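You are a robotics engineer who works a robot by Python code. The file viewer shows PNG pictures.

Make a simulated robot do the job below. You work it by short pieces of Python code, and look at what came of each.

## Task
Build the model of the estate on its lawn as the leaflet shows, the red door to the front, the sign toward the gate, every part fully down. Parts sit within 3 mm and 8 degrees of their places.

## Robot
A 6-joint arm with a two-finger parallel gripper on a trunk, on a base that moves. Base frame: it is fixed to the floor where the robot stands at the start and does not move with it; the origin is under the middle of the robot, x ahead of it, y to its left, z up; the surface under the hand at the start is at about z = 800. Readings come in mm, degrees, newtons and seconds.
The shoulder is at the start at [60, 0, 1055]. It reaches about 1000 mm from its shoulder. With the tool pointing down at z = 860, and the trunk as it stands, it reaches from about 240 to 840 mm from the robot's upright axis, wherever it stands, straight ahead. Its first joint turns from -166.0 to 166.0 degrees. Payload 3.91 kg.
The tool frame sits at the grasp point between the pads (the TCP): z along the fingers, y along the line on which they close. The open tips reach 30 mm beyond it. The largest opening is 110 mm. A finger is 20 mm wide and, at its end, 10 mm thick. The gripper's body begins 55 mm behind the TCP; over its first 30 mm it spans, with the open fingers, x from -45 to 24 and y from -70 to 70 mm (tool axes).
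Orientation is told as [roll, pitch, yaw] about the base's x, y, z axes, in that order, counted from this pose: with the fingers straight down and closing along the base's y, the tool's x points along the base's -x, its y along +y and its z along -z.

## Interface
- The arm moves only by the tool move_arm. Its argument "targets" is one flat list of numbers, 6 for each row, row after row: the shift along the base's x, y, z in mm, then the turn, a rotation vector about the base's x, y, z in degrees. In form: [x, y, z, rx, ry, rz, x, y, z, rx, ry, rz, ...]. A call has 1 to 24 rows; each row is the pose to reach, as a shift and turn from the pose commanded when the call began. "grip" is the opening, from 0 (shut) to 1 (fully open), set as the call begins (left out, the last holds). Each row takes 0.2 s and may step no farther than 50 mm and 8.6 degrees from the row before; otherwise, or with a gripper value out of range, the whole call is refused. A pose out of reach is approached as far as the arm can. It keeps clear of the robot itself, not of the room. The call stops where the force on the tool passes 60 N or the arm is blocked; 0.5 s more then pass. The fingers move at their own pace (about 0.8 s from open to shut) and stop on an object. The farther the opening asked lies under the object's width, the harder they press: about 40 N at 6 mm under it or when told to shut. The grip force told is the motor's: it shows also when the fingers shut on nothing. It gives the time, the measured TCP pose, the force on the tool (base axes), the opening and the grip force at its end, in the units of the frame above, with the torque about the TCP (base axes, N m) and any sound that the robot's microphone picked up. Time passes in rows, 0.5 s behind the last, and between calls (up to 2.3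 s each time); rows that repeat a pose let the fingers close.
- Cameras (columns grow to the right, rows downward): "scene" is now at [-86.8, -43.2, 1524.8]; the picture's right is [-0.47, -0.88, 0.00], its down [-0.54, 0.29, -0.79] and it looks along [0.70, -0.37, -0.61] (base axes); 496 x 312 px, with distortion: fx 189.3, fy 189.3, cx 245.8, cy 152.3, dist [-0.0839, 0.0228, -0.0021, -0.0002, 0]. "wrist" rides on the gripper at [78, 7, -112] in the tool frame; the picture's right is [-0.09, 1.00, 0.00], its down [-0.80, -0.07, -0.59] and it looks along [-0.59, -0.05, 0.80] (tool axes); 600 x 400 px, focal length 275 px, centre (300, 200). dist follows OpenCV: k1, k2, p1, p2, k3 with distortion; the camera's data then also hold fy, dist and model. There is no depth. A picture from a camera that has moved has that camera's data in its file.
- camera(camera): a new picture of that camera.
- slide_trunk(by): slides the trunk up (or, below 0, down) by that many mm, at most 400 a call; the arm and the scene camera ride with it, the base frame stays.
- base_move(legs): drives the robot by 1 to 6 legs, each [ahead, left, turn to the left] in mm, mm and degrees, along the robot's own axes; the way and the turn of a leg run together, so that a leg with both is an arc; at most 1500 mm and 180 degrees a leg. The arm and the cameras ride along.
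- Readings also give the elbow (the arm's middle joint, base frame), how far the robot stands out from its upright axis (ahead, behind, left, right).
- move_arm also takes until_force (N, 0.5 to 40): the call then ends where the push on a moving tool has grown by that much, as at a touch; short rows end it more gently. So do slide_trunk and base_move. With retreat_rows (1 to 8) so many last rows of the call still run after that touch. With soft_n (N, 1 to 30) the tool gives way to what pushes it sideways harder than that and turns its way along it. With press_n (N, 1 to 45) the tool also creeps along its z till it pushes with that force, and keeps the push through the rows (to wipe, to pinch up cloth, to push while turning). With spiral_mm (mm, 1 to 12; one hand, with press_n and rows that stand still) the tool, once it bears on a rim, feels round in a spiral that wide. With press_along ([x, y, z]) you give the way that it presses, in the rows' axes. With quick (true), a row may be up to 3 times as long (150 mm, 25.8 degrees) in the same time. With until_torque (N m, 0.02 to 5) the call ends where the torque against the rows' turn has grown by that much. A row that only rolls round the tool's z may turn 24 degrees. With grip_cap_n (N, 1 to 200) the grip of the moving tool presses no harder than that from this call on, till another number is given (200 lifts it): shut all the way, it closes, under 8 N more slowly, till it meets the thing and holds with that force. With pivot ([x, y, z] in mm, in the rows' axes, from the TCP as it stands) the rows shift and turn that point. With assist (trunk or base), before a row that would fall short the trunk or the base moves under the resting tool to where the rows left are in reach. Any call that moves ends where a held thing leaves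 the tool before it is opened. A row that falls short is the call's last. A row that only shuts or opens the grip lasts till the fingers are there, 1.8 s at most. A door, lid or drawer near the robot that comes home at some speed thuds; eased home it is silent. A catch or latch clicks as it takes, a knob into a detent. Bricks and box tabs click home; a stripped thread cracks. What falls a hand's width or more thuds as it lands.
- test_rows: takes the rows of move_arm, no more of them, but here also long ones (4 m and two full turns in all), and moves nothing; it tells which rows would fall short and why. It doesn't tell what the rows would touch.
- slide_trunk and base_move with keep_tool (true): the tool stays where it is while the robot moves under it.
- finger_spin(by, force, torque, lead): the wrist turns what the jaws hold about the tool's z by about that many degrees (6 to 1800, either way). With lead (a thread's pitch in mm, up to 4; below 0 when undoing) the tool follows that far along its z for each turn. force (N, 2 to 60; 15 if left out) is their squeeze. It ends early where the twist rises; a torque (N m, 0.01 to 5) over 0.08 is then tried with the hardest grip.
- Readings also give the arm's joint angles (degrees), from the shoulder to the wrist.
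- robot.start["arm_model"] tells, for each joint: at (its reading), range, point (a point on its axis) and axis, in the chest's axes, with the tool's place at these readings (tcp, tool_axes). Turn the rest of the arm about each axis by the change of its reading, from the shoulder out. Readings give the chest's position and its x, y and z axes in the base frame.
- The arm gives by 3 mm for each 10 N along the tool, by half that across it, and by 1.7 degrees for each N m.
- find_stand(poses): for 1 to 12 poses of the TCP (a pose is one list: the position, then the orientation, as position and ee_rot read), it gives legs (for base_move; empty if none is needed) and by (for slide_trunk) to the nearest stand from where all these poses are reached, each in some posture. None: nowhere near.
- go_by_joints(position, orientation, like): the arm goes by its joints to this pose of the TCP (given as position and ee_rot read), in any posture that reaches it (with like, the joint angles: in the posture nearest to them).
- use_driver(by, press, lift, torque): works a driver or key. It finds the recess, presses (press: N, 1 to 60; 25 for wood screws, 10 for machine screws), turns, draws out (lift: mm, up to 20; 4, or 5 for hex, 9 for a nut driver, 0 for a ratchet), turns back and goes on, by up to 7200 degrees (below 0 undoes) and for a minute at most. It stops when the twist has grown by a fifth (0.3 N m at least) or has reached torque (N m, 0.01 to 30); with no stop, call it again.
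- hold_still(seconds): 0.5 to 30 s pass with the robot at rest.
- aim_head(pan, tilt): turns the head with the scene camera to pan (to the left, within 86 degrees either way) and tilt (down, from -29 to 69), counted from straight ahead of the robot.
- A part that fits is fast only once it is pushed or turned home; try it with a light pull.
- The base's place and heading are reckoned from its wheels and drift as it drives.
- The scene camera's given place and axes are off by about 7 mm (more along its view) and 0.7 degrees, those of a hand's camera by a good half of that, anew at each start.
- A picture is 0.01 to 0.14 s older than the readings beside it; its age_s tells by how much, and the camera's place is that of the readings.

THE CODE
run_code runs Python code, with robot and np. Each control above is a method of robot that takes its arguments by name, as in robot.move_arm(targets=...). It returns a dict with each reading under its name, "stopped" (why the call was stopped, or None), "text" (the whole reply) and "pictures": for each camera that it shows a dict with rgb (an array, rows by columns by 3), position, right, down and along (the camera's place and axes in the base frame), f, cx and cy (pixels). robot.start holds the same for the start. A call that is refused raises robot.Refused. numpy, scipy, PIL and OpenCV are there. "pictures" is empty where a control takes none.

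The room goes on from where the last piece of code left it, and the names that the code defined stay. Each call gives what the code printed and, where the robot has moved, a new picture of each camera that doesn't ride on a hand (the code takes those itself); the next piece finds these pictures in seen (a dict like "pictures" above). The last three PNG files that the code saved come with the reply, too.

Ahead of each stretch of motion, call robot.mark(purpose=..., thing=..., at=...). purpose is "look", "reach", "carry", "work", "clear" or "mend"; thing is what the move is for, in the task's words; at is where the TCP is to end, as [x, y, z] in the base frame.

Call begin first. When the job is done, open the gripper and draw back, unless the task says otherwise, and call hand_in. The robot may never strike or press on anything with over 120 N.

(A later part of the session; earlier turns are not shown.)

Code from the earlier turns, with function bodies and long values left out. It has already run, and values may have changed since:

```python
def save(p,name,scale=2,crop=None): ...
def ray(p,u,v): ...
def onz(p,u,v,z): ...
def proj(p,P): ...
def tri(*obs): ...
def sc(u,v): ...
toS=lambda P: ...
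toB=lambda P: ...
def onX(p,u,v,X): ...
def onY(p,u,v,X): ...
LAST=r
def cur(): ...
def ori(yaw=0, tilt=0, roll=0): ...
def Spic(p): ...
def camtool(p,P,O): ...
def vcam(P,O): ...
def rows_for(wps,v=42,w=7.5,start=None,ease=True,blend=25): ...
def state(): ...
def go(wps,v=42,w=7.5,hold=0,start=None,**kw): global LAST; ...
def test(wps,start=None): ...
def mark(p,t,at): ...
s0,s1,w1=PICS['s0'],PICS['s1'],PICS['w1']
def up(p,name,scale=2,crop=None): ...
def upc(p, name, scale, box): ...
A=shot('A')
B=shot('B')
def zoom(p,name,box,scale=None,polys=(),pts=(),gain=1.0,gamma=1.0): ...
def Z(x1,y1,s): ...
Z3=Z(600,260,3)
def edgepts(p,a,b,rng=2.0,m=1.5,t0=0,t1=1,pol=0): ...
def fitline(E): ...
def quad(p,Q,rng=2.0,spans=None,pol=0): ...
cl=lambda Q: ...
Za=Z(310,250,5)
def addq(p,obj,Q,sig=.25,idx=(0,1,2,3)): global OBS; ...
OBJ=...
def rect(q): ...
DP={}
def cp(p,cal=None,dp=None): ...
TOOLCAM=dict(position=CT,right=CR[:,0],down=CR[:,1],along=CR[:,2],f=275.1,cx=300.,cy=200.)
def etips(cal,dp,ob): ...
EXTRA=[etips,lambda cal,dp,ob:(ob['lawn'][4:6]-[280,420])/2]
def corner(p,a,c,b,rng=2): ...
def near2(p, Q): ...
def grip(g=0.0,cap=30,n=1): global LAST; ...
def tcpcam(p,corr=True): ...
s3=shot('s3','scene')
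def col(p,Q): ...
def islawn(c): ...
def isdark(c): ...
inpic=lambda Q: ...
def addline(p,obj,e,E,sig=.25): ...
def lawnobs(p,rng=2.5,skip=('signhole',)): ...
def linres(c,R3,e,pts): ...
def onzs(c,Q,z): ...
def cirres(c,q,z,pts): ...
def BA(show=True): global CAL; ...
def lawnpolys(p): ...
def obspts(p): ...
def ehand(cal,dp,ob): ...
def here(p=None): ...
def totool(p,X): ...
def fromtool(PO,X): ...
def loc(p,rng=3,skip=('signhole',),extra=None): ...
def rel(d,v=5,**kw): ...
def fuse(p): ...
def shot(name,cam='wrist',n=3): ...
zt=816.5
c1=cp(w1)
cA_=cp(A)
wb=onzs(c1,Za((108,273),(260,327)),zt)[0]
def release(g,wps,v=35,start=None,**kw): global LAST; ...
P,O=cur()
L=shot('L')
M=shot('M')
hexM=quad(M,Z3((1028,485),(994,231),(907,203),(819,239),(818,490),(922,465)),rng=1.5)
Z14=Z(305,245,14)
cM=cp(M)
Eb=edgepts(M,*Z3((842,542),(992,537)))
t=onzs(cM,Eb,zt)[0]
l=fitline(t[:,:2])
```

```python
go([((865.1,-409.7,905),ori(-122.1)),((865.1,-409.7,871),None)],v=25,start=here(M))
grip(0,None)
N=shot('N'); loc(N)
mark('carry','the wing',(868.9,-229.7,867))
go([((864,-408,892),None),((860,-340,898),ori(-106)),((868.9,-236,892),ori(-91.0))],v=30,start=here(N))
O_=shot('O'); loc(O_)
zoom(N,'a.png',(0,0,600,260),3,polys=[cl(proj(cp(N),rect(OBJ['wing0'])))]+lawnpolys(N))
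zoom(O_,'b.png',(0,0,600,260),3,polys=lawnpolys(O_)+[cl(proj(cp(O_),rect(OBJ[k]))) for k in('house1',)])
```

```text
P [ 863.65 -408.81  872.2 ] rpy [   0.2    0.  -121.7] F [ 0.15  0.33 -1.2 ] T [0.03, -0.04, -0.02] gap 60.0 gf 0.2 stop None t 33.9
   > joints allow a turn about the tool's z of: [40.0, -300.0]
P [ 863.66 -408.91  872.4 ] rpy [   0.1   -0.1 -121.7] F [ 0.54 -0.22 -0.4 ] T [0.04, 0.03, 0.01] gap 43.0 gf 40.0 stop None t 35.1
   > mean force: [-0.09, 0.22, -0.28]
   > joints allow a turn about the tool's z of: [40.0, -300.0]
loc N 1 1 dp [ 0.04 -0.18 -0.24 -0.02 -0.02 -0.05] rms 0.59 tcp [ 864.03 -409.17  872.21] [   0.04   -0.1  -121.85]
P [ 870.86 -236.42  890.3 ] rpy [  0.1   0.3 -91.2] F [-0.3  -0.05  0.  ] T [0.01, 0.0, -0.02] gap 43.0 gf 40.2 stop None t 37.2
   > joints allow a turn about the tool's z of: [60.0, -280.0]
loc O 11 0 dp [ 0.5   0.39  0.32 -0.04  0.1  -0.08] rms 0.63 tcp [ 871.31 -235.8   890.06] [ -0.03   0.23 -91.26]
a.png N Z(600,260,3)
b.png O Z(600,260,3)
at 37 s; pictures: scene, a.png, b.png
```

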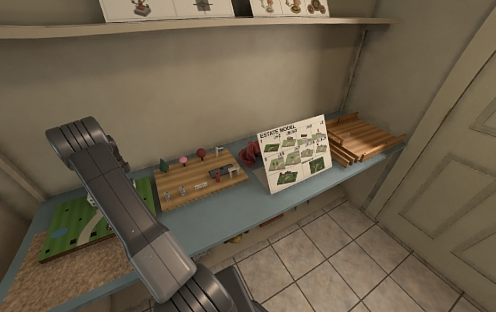

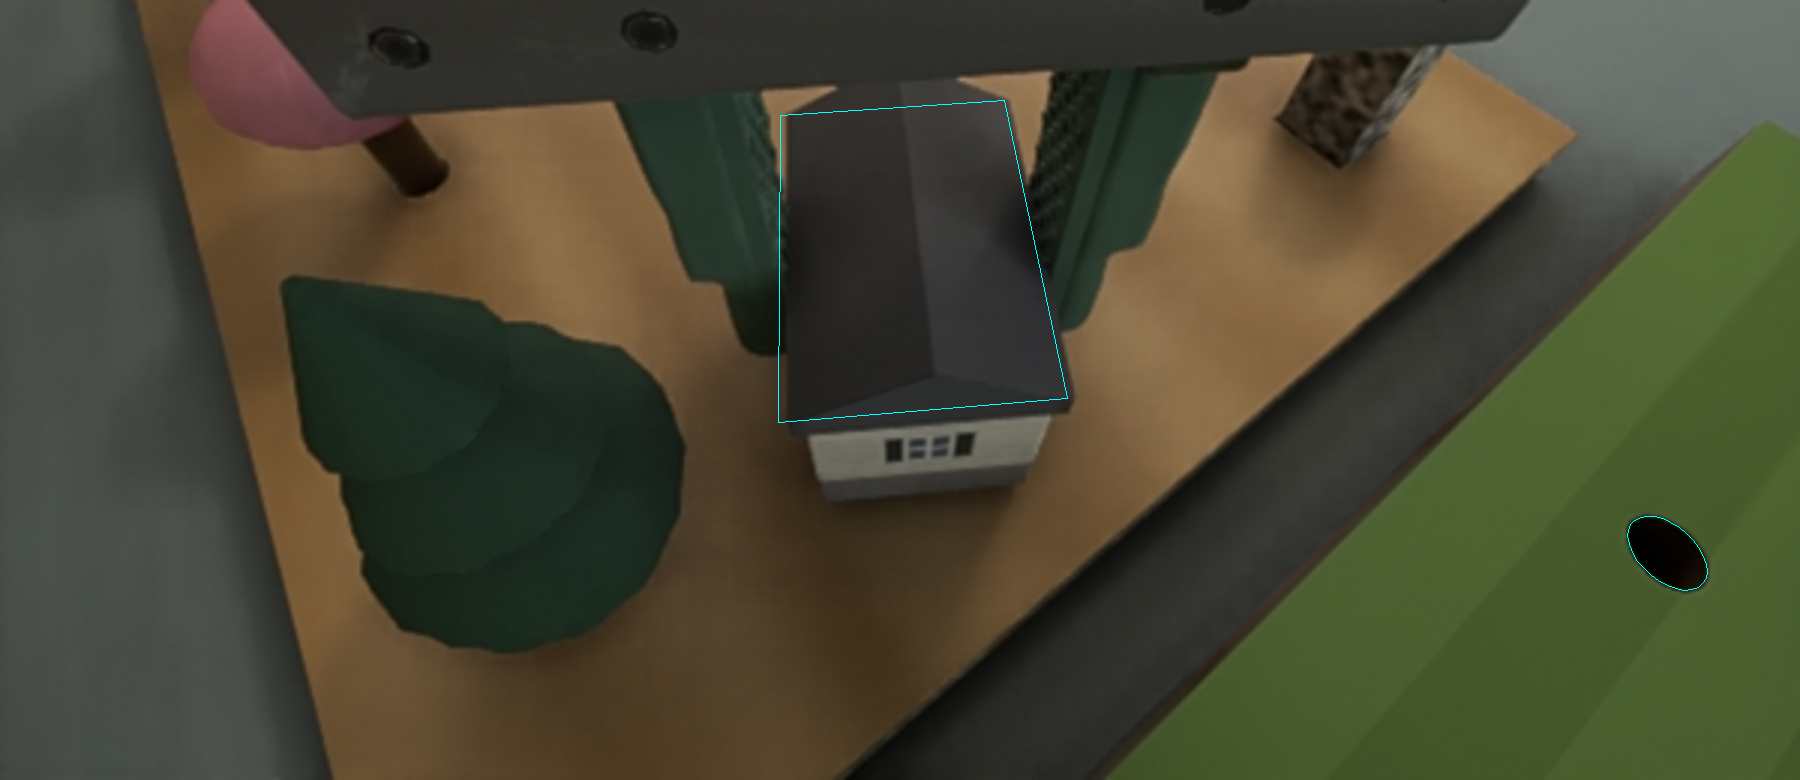

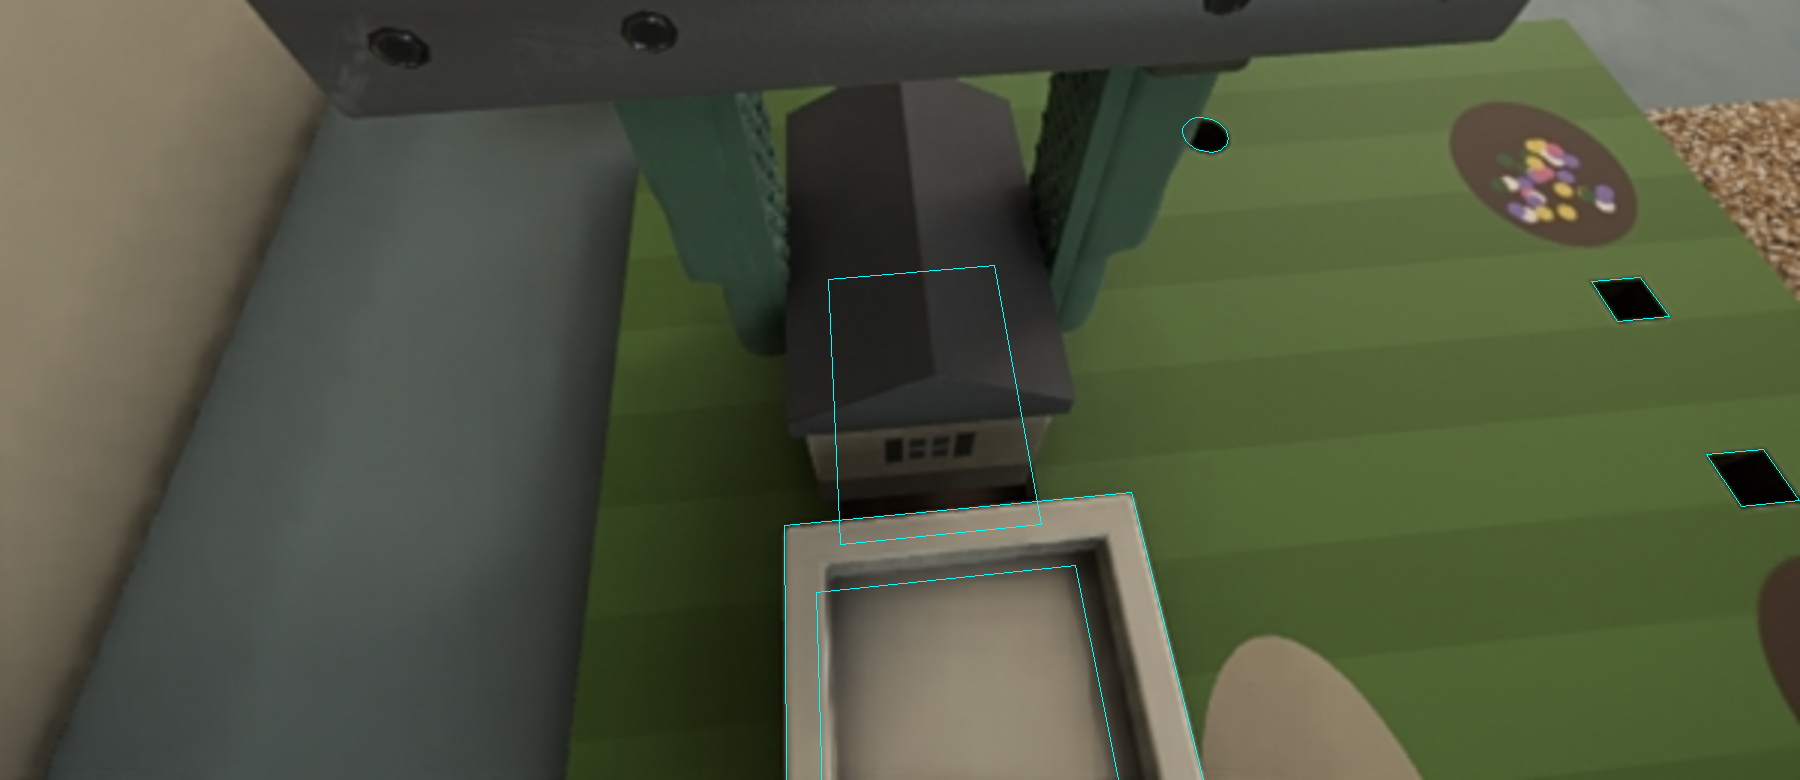

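```python
def addedges(p,obj,es=(0,1,2,3),rng=2,spans=None,sig=.22):
    c=cp(p); R3=rect(OBJ[obj])
    for e in es:
        t0,t1=(spans or {}).get(e,(0,1))
        S3=R3[e]+np.linspace(t0,t1,100)[:,None]*(R3[(e+1)%4]-R3[e]); S3=S3[(S3-c['position'])@c['along']>30]; S2=proj(c,S3); S2=S2[inpic(S2)]
        if len(S2)>2:
            E_=edgepts(p,S2[0],S2[-1],rng)
            if len(E_)>5: addline(p,obj,e,E_,sig)
addedges(O_,'house1',(0,1,2))
EXTRA.append(lambda cal,dp,ob:[(ob['house1'][2]-ob['hole1'][2]-ob['house0'][2]+ob['hole0'][2])/.3,(ob['house1'][5]-120.1)/.3,(ob['house0'][5]-120.1)/.3])
BA()
tc=cp(TOOLCAM); zb=tcpcam(N)[0][2]-zt
fq=quad(N,Z3((806,433),(1053,413),(1023,485),(826,502)),rng=1.5)
print(zb,onzs(tc,fq[2:],zb)[0],onzs(tc,fq[:2],zb-39)[0],totool(N,OBJ['wing0'][:3]))
print(tcpcam(O_)[0],tcpcam(O_)[1].as_euler('xyz',degrees=True))
zoom(N,'a.png',(230,80,350,150),10,polys=[cl(fq)],gamma=.7)
```

```text
cal [-1.15  1.58 -0.96 -0.31 -0.07  0.02] sd [0.5  0.24 0.7  0.07 0.07 0.09] rms 0.6726220275166024
A [-0.17 -0.09  0.47 -0.02 -0.02  0.  ]
B [ 0.41  0.09  0.23 -0.04 -0.02 -0.01]
C [ 0.06  0.28 -0.2   0.01 -0.02 -0.05]
E [ 0.68  0.07 -0.33  0.04 -0.07  0.05]
F [-0.37 -1.   -0.27 -0.01 -0.01  0.06]
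G [ 0.13  0.05  0.82  0.05 -0.02  0.03]
H [-0.16  0.08 -0.07  0.01  0.02 -0.03]
L [-0.52  0.09 -0.14 -0.02  0.04 -0.01]
M [ 0.01 -0.13 -0.07 -0.01  0.02  0.  ]
N [ 0.06 -0.2  -0.18 -0.02 -0.01 -0.03]
O [ 0.31  0.34  0.34 -0.03  0.07 -0.06]
w1 [-0.4   0.21 -0.46  0.09  0.07  0.06]
hole0 [ 794.69 -541.06  874.9    -1.1    17.09   17.19] [0.4  0.49 0.86 0.27]
hole1 [ 870.79 -130.32  871.24   -0.5    17.12   16.95] [0.37 0.6  0.94 0.42]
house0 [ 795.03 -541.25  882.22   -0.95   49.23  120.02] [0.4  0.49 0.86 0.13]
house1 [ 871.04 -130.25  878.56   -1.06   49.96  120.06] [0.36 0.57 0.87 0.12]
houserec [ 870.53 -130.69  824.78   -0.98   51.    120.83] [0.37 0.55 0.79 0.1 ]
lawn [ 800.87 -119.59  824.77   -0.97  279.17  420.39] [0.42 0.66 0.78 0.09]
pergL [ 699.58 -191.82  824.77   -0.97   12.78   10.64] [0.39 0.51 0.79 0.11]
pergR [ 698.86 -233.78  824.76   -0.97   12.61   10.71] [0.36 0.49 0.79 0.11]
postL [692.78 -11.64 824.77  -0.97  20.57  20.17] [0.6  0.73 0.79 0.11]
postR [691.59 -83.64 824.74  -0.98  20.68  20.66] [0.5  0.59 0.79 0.11]
pot0 [ 732.91 -643.34  870.87   -1.3     9.99   10.02] [0.45 0.54 0.92 0.68]
wing0 [ 865.07 -409.63  861.62  -32.17   44.13   61.48] [0.43 0.54 1.11 0.29]
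wingrec [ 868.8  -229.64  824.78   -0.96   40.95   60.8 ] [0.3  0.47 0.79 0.1 ]
firhole [ 782.67 -294.33    6.22]
pinkhole [797.54 -24.3    5.72]
redhole [883.62  39.4    5.25]
55.7773782168141 [[ 30.25 -19.2   55.78]
 [ 30.33  19.8   55.78]] [[ 30.95  19.83  16.78]
 [ 31.06 -19.34  16.78]] [[ 0.18  1.08 10.66]]
[ 871.2  -235.83  890.06] [ -0.     0.24 -91.25]
a.png N Z(350,150,10)
at 37 s; pictures: a.png
```

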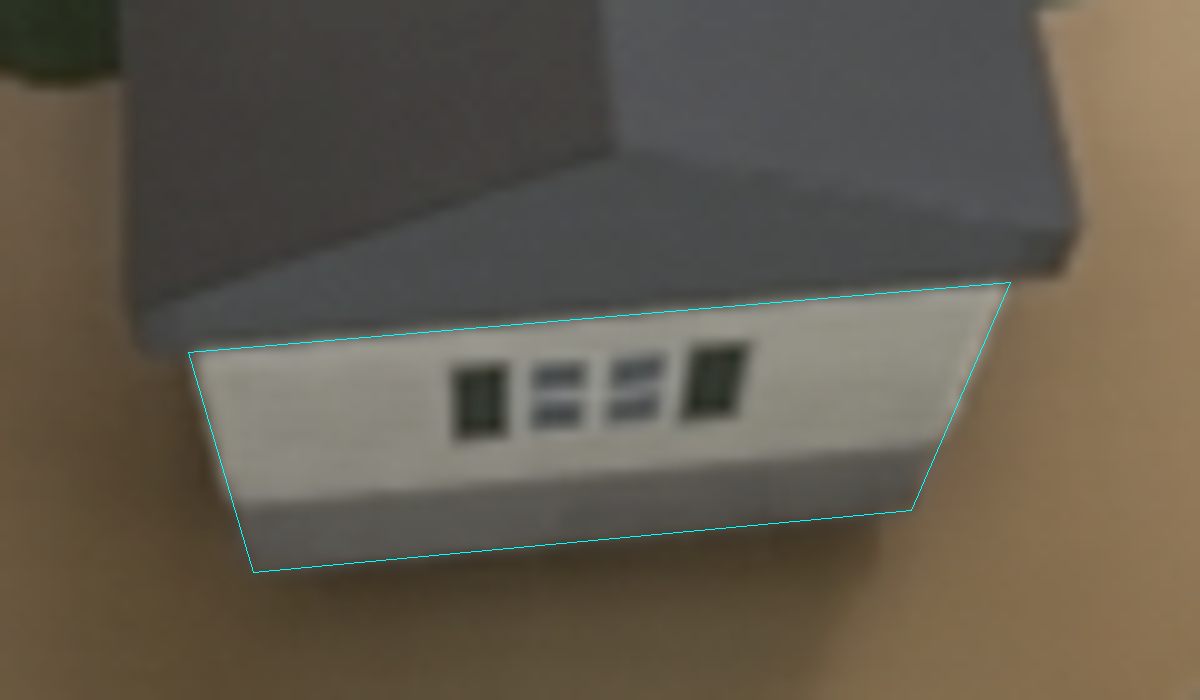

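```python
def loc2(p,**kw):
    loc(p,**kw)
    return tcpcam(p)
tg=np.array([868.55,-229.95])
go([((*tg,883.5),ori(-91.0))],v=8,start=here(O_))
Q=shot('Q'); loc(Q); addedges(Q,'house1',(0,1,2)); P,O=loc2(Q)
if np.abs(P[:2]-tg).max()<1.0:
    go([((*tg,881.5),ori(-91.0)),((*tg,863),None)],v=4,start=(P,O),until_force=12)
    R_=shot('R'); loc(R_)
    zoom(R_,'a.png',(0,0,600,260),3,polys=lawnpolys(R_))
```

```text
P [ 867.89 -229.09  884.  ] rpy [ -0.1  -0.3 -91.2] F [-0.84  0.17 -1.  ] T [-0.02, -0.01, -0.01] gap 43.0 gf 40.5 stop None t 38.2
   > joints allow a turn about the tool's z of: [60.0, -280.0]
loc Q 10 0 dp [-0.49 -1.52  0.06 -0.02  0.03  0.08] rms 0.64 tcp [ 867.94 -230.56  884.19] [ -0.23  -0.25 -91.17]
loc Q 12 0 dp [-0.6  -1.92  0.26  0.02 -0.02 -0.  ] rms 0.72 tcp [ 867.83 -230.87  884.33] [ -0.18  -0.2  -91.25]
P [ 867.39 -230.38  868.7 ] rpy [  0.4   0.  -90.6] F [ 0.57 -0.42  7.5 ] T [-0.03, 0.12, -0.04] gap 43.0 gf 39.9 stop None t 39.7
   > joints allow a turn about the tool's z of: [60.0, -280.0]
loc R 7 0 dp [ 0.23  0.33  0.15  0.01 -0.02 -0.04] rms 0.26 tcp [ 867.89 -229.59  869.14] [  0.4   0.  -90.7]
a.png R Z(600,260,3)
at 40 s; pictures: scene, a.png
```

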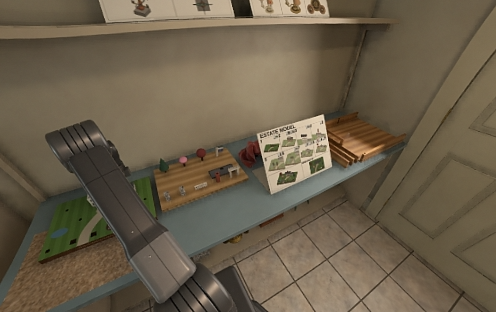

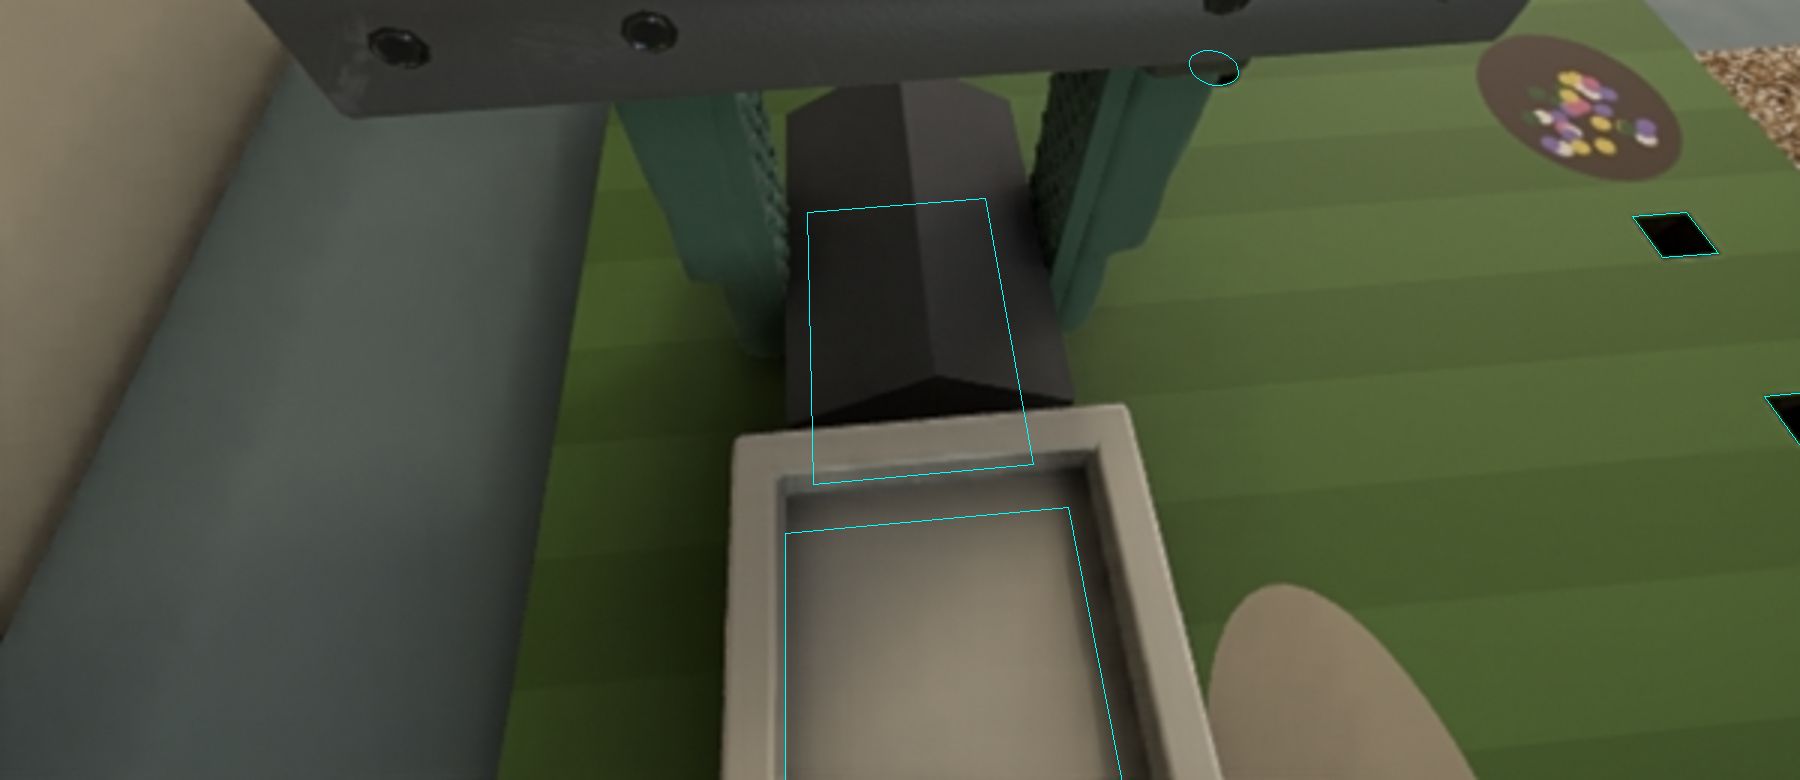

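```python
ZA=Z(555,180,5); cA_=cp(A); c1=cp(w1); cB_=cp(B)
OBJ['roof0']=np.array([795,-690,830,-1,54,124.])
addq(A,'roof0',ZA((1018,495),(1530,225),(1394,46),(923,270)),.5,(0,2,3))
addq(w1,'roof0',Za((915,466),(0,0),(1200,287),(0,0)),.7,(0,2))
BA(False); print(OBJ['roof0'])
print('ridge R',tri((cA_,*ZA((1460,80))[0]),(c1,*Za((1296,323))[0])))
print('perg top',tri((cA_,*ZA((1700,208))[0]),(c1,*Za((1527,464))[0])),tri((cA_,*ZA((1420,247))[0]),(c1,*Za((1303,412))[0])))
zoom(A,'a.png',(205,50,385,180),8,polys=[cl(proj(cA_,rect(OBJ['roof0'])))],gamma=.8)
zoom(w1,'b.png',(0,125,150,205),10,polys=[cl(proj(c1,rect(OBJ['roof0'])))],gamma=.8)
```

```text
cal [-1.14  1.56 -0.97 -0.32 -0.07  0.02] sd [0.49 0.24 0.7  0.07 0.06 0.09] rms 0.6553075886932799
[ 785.03 -685.77  826.34   -0.65   58.76  129.8 ]
ridge R (array([ 782.98, -748.2 ,  849.81]), array([0.13, 0.13]))
perg top (array([ 721.66, -763.01,  867.83]), array([0.44, 0.44])) (array([ 742.46, -708.01,  870.26]), array([0.17, 0.17]))
a.png A Z(385,180,8)
b.png w1 Z(150,205,10)
at 40 s; pictures: a.png, b.png
```

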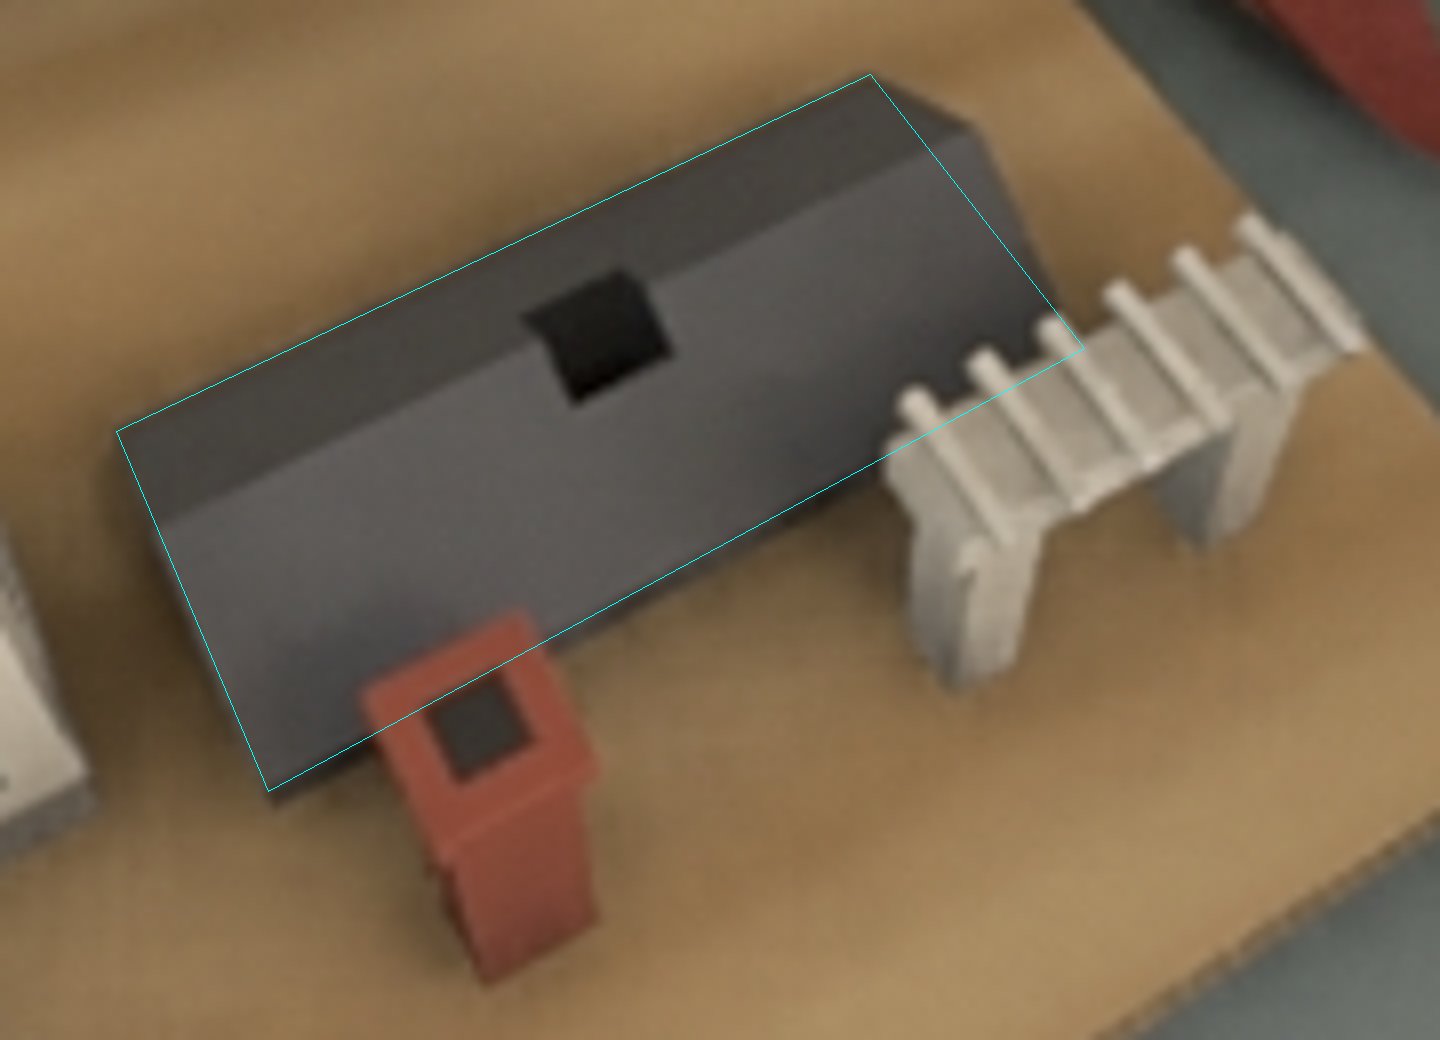

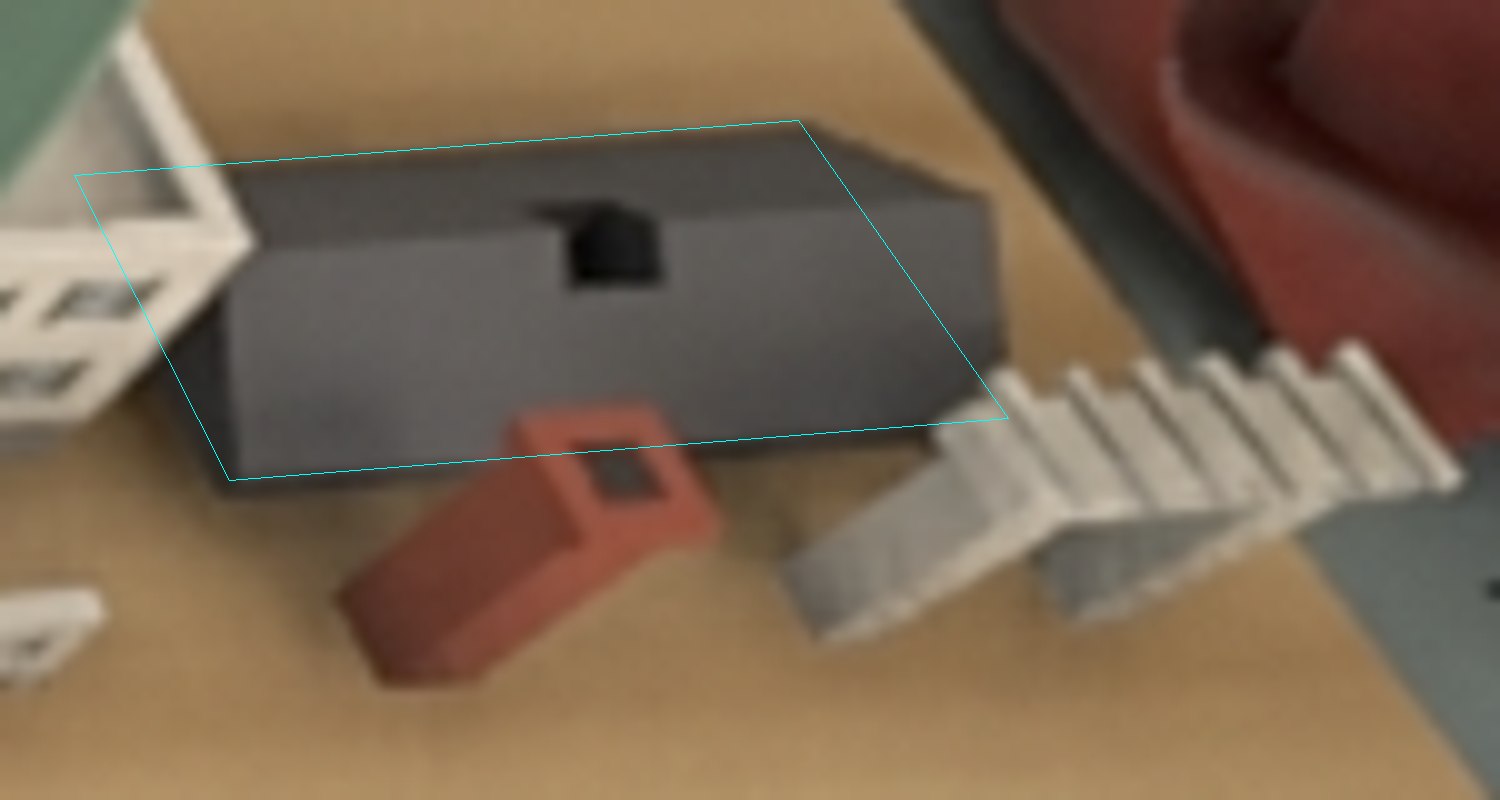

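```python
P,O=here(R_)
mark('clear','the wing',(866,-235,935))
release(70,[((P[0],P[1],910),None),((862,-238,942),ori(-91))],start=(P-[0,0,3],O))
S_=shot('S'); loc(S_)
mark('reach','the roof',(785,-685.5,849))
go([((805,-380,945),None),((785,-640,935),None),((785,-685.5,905),ori(-90.7))],start=here(S_),v=46)
T_=shot('T')
zoom(S_,'a.png',(0,0,600,260),3,polys=lawnpolys(S_))
zoom(T_,'b.png',(0,0,600,260),3,polys=[cl(proj(cp(T_),rect(OBJ[k]))) for k in('roof0','pot0')])
```

```text
P [ 861.13 -236.32  940.8 ] rpy [ -0.2   0.1 -90.7] F [-0.41  0.04  0.6 ] T [-0.02, 0.01, -0.02] gap 69.9 gf 0.0 stop None t 42.1
   > joints allow a turn about the tool's z of: [60.0, -280.0]
loc S 11 0 dp [ 0.4  -0.35 -0.79  0.01 -0.05  0.08] rms 0.50 tcp [ 861.92 -236.96  939.93] [ -0.2    0.14 -90.71]
P [ 785.31 -686.17  903.7 ] rpy [ -0.2   0.2 -90.7] F [-0.55 -1.   -0.4 ] T [-0.03, -0.02, 0.0] gap 69.9 gf 0.1 stop None t 45.4
   > joints allow a turn about the tool's z of: [100.0, -240.0]
a.png S Z(600,260,3)
b.png T Z(600,260,3)
at 45 s; pictures: scene, a.png, b.png
```

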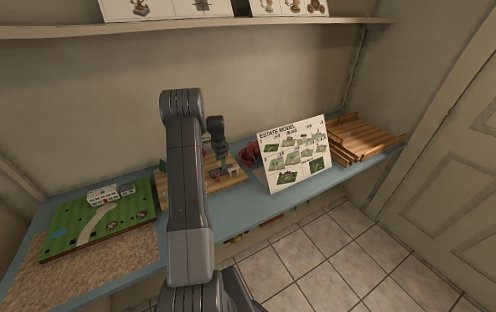

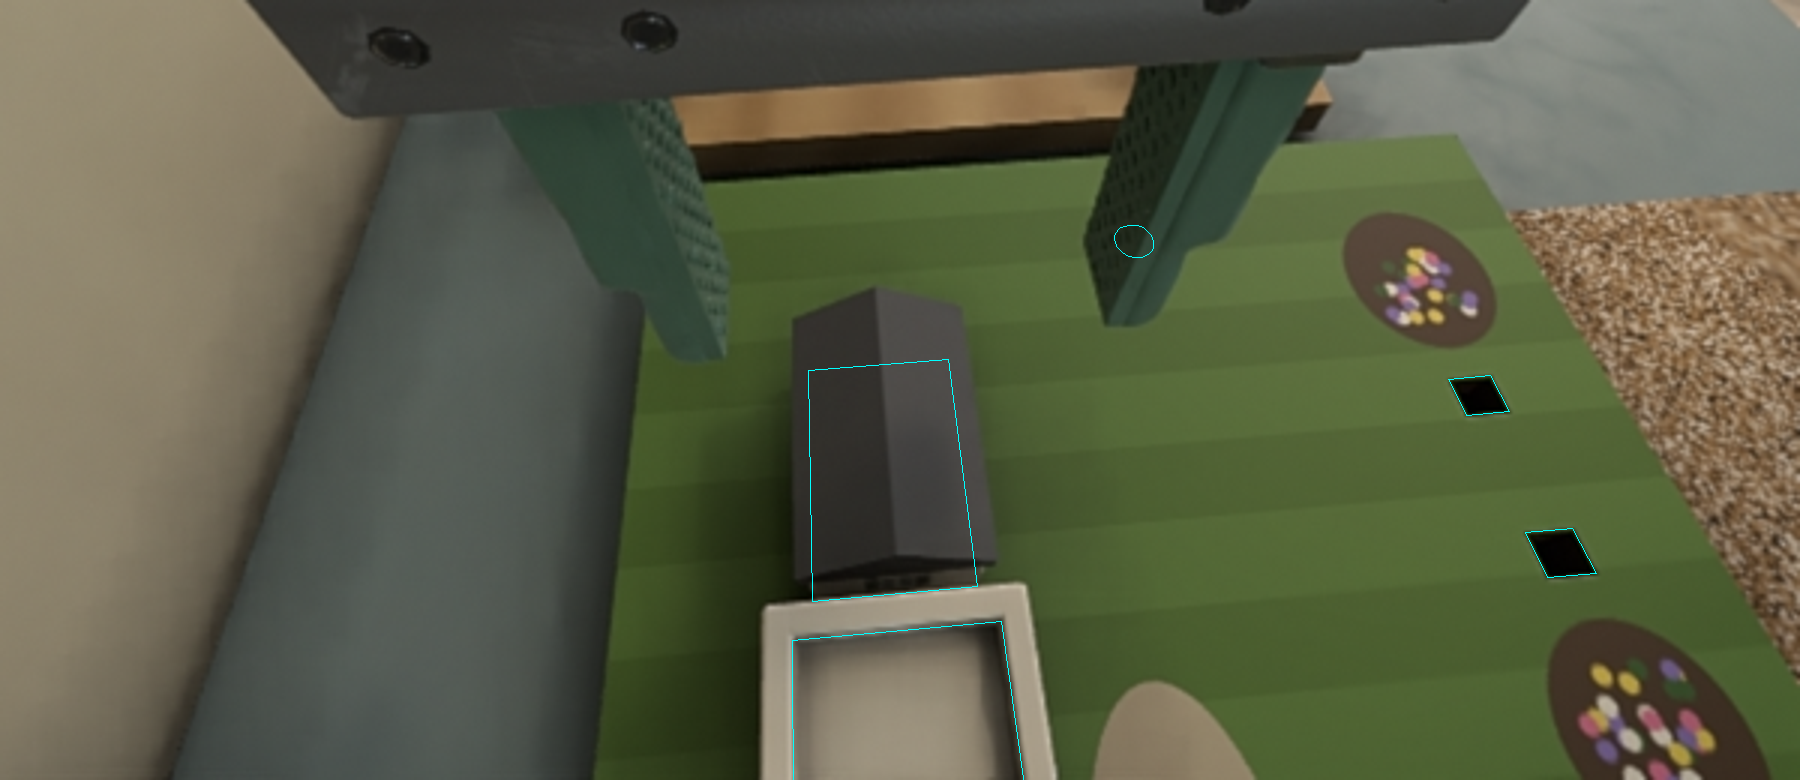

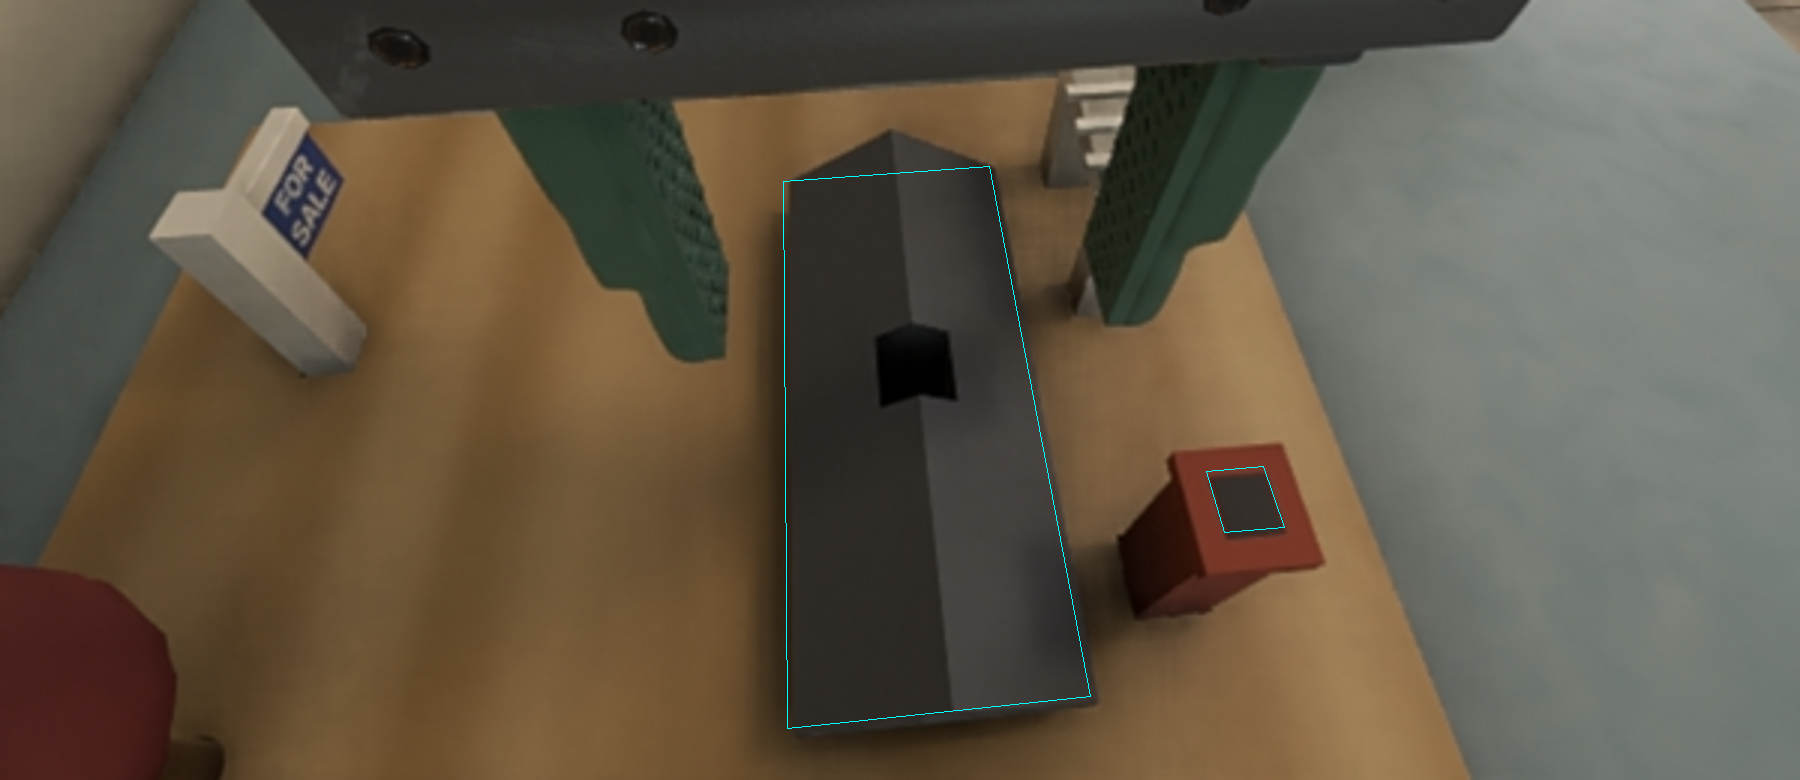

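```python
addq(T_,'pot0',quad(T_,proj(cp(T_),rect(OBJ['pot0'])),3))
hx=quad(T_,Z3((958,401),(949,331),(913,322),(875,338),(880,408),(920,395)),1.5); addq(T_,'rhole0',hx[[0,1,3,4]])
Z8=Z(385,180,8)
hxA=quad(A,Z8((573,408),(674,356),(647,288),(626,266),(520,316),(545,340)),1.2) if False else Z8((573,408),(674,356),(647,288),(626,266),(520,316),(545,340))
addq(A,'rhole0',hxA[[0,1,3,4]],.35)
addq(w1,'rhole0',Z(150,205,10)((568,293),(664,286),(620,201),(525,208)),.5,(0,1))
OBJ['rhole0']=np.array([785,-685,843,-.7,17,17.])
hT=quad(T_,Z3((1097,699),(993,167),(892,128),(785,181),(788,730),(953,710)),1.5); addq(T_,'roof0',hT[[0,1,3,4]],.4,(1,2)); addedges(T_,'roof0',(0,2))
BA(False)
for k in ('roof0','rhole0','pot0'): print(k,OBJ[k])
print(DP['T'])
cT=cp(T_)
print('chimney foot',tri((cT,*Z3((1213,611))[0]),(cp(A),*Z8((485,990))[0]),(cp(B),*Z(345,240,5)((526,288))[0])))
print('perg foot',tri((cT,*Z3((1048,187))[0]),(cp(w1),*Z(150,205,10)((1033,548))[0])))
zoom(T_,'a.png',(220,5,350,225),5,polys=[cl(hx),cl(proj(cT,rect(OBJ['roof0'])))],gamma=.7)
```

```text
cal [-1.3   1.51 -0.94 -0.33 -0.05  0.  ] sd [0.48 0.23 0.69 0.06 0.06 0.08] rms 0.6416392273543422
roof0 [ 783.96 -685.07  828.28   -0.73   58.49  129.03]
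rhole0 [ 783.98 -684.53  843.96   -0.88   16.6    16.44]
pot0 [ 732.93 -643.15  870.94   -0.98   10.09   10.03]
[-0.05 -0.56  0.05 -0.02 -0.01  0.01]
chimney foot (array([ 724.59, -634.81,  815.97]), array([0.18, 0.36, 0.52]))
perg foot (array([ 736.81, -749.29,  816.7 ]), array([0.17, 0.17]))
a.png T Z(350,225,5)
at 45 s; pictures: a.png
```

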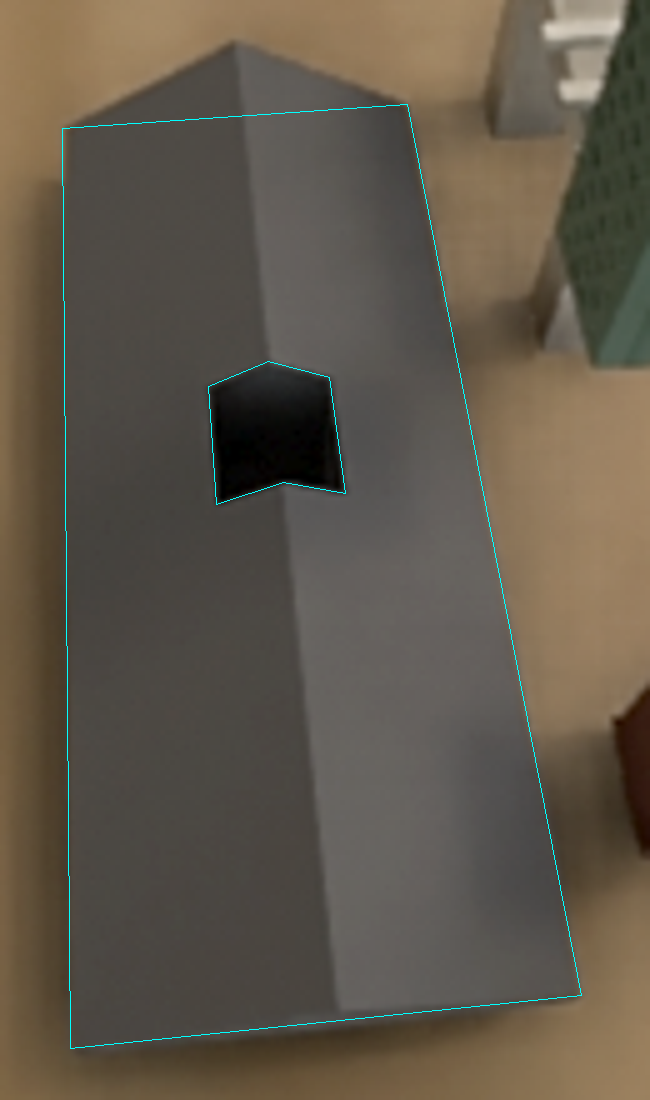

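```python
go([((784,-684.7,885),ori(-90.8)),((784,-684.7,848.5),None)],v=22,start=here(T_))
grip(0,None)
U=shot('U')
zoom(U,'b.png',(0,0,600,260),3,polys=[cl(proj(cp(U),rect(OBJ[k]))) for k in('roof0','pot0','rhole0')])
```

```text
P [ 784.74 -682.51  847.6 ] rpy [  0.1   0.1 -91.3] F [-0.45 -0.37  0.  ] T [-0.02, 0.01, 0.0] gap 69.9 gf 0.0 stop None t 46.6
   > joints allow a turn about the tool's z of: [100.0, -240.0]
P [ 784.44 -682.56  847.5 ] rpy [  0.   -0.3 -91.2] F [0.55 0.39 0.2 ] T [0.05, -0.02, -0.01] gap 57.5 gf 39.8 stop None t 47.7
   > mean force: [0.15, 0.12, 0.06]
   > joints allow a turn about the tool's z of: [100.0, -240.0]
b.png U Z(600,260,3)
at 48 s; pictures: scene, b.png
```

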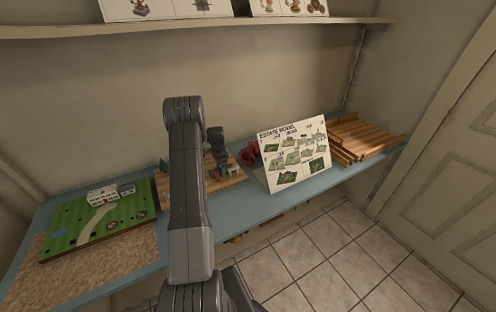

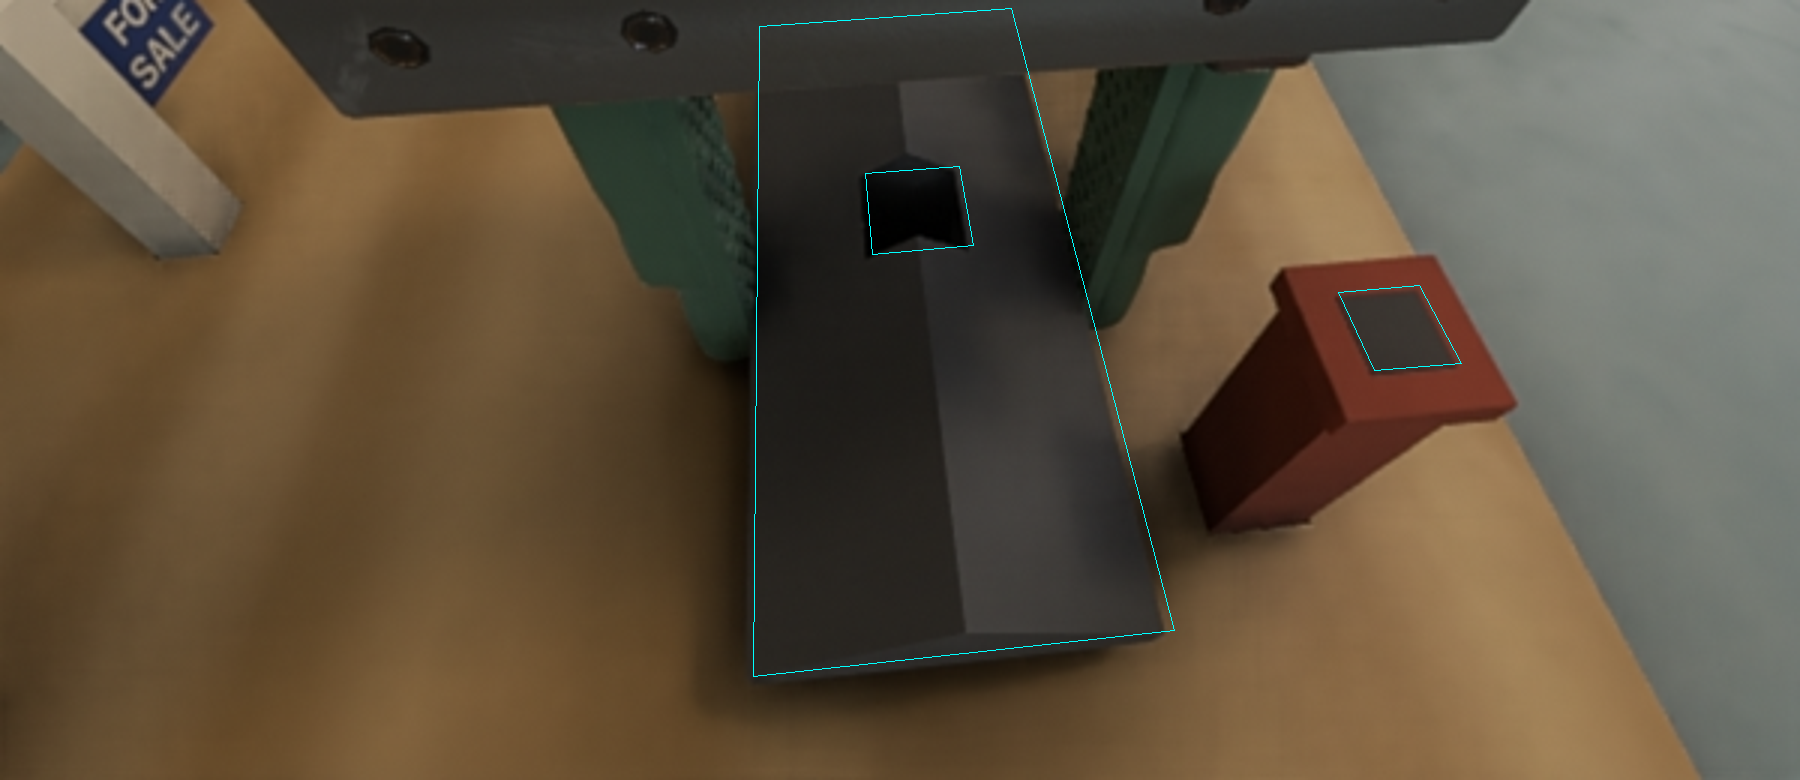

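```python
addq(U,'pot0',quad(U,proj(cp(U),rect(OBJ['pot0'])),3)); loc(U)
hxU=quad(U,Z3((971,246),(957,168),(905,152),(861,176),(867,257),(920,236)),1.5)
tc=cp(TOOLCAM); zh=tcpcam(U)[0][2]-OBJ['rhole0'][2]
print(zh,onzs(tc,hxU[[0,1,3,4]],zh)[0].mean(0),totool(U,OBJ['rhole0'][:3]))
P,O=here(U)
mark('carry','the roof',(871,-128,903))
go([((P[0]+1,P[1],905),None),((792,-660,926),None),((830,-400,928),None),((870,-134,925),ori(-91.05))],v=36,start=(P,O))
V=shot('V'); loc(V)
hxV=quad(V,hxU,1.5); print((hxV-hxU).mean(0))
zoom(V,'b.png',(0,0,600,260),3,polys=lawnpolys(V)+[cl(proj(cp(V),rect(OBJ[k]))) for k in('house1',)])
```

```text
loc U 0 0 dp [-0.79 -0.51 -0.17 -0.02  0.01 -0.  ] rms 0.64 tcp [ 784.09 -683.4   847.75] [  0.01  -0.29 -91.18]
3.7892294085650065 [-0.9   0.25  3.79] [[-1.11 -0.09  3.79]]
P [ 869.6  -133.98  925.5 ] rpy [  0.2  -0.2 -90.7] F [ 1.27  0.3  -0.8 ] T [0.02, 0.02, 0.02] gap 57.5 gf 39.1 stop None t 52.7
   > joints allow a turn about the tool's z of: [50.0, -290.0]
loc V 10 0 dp [ 0.15 -0.1  -0.15 -0.04 -0.    0.  ] rms 0.41 tcp [ 870.71 -134.19  925.51] [  0.14  -0.23 -90.72]
[0.07 0.04]
b.png V Z(600,260,3)
at 53 s; pictures: scene, b.png
```

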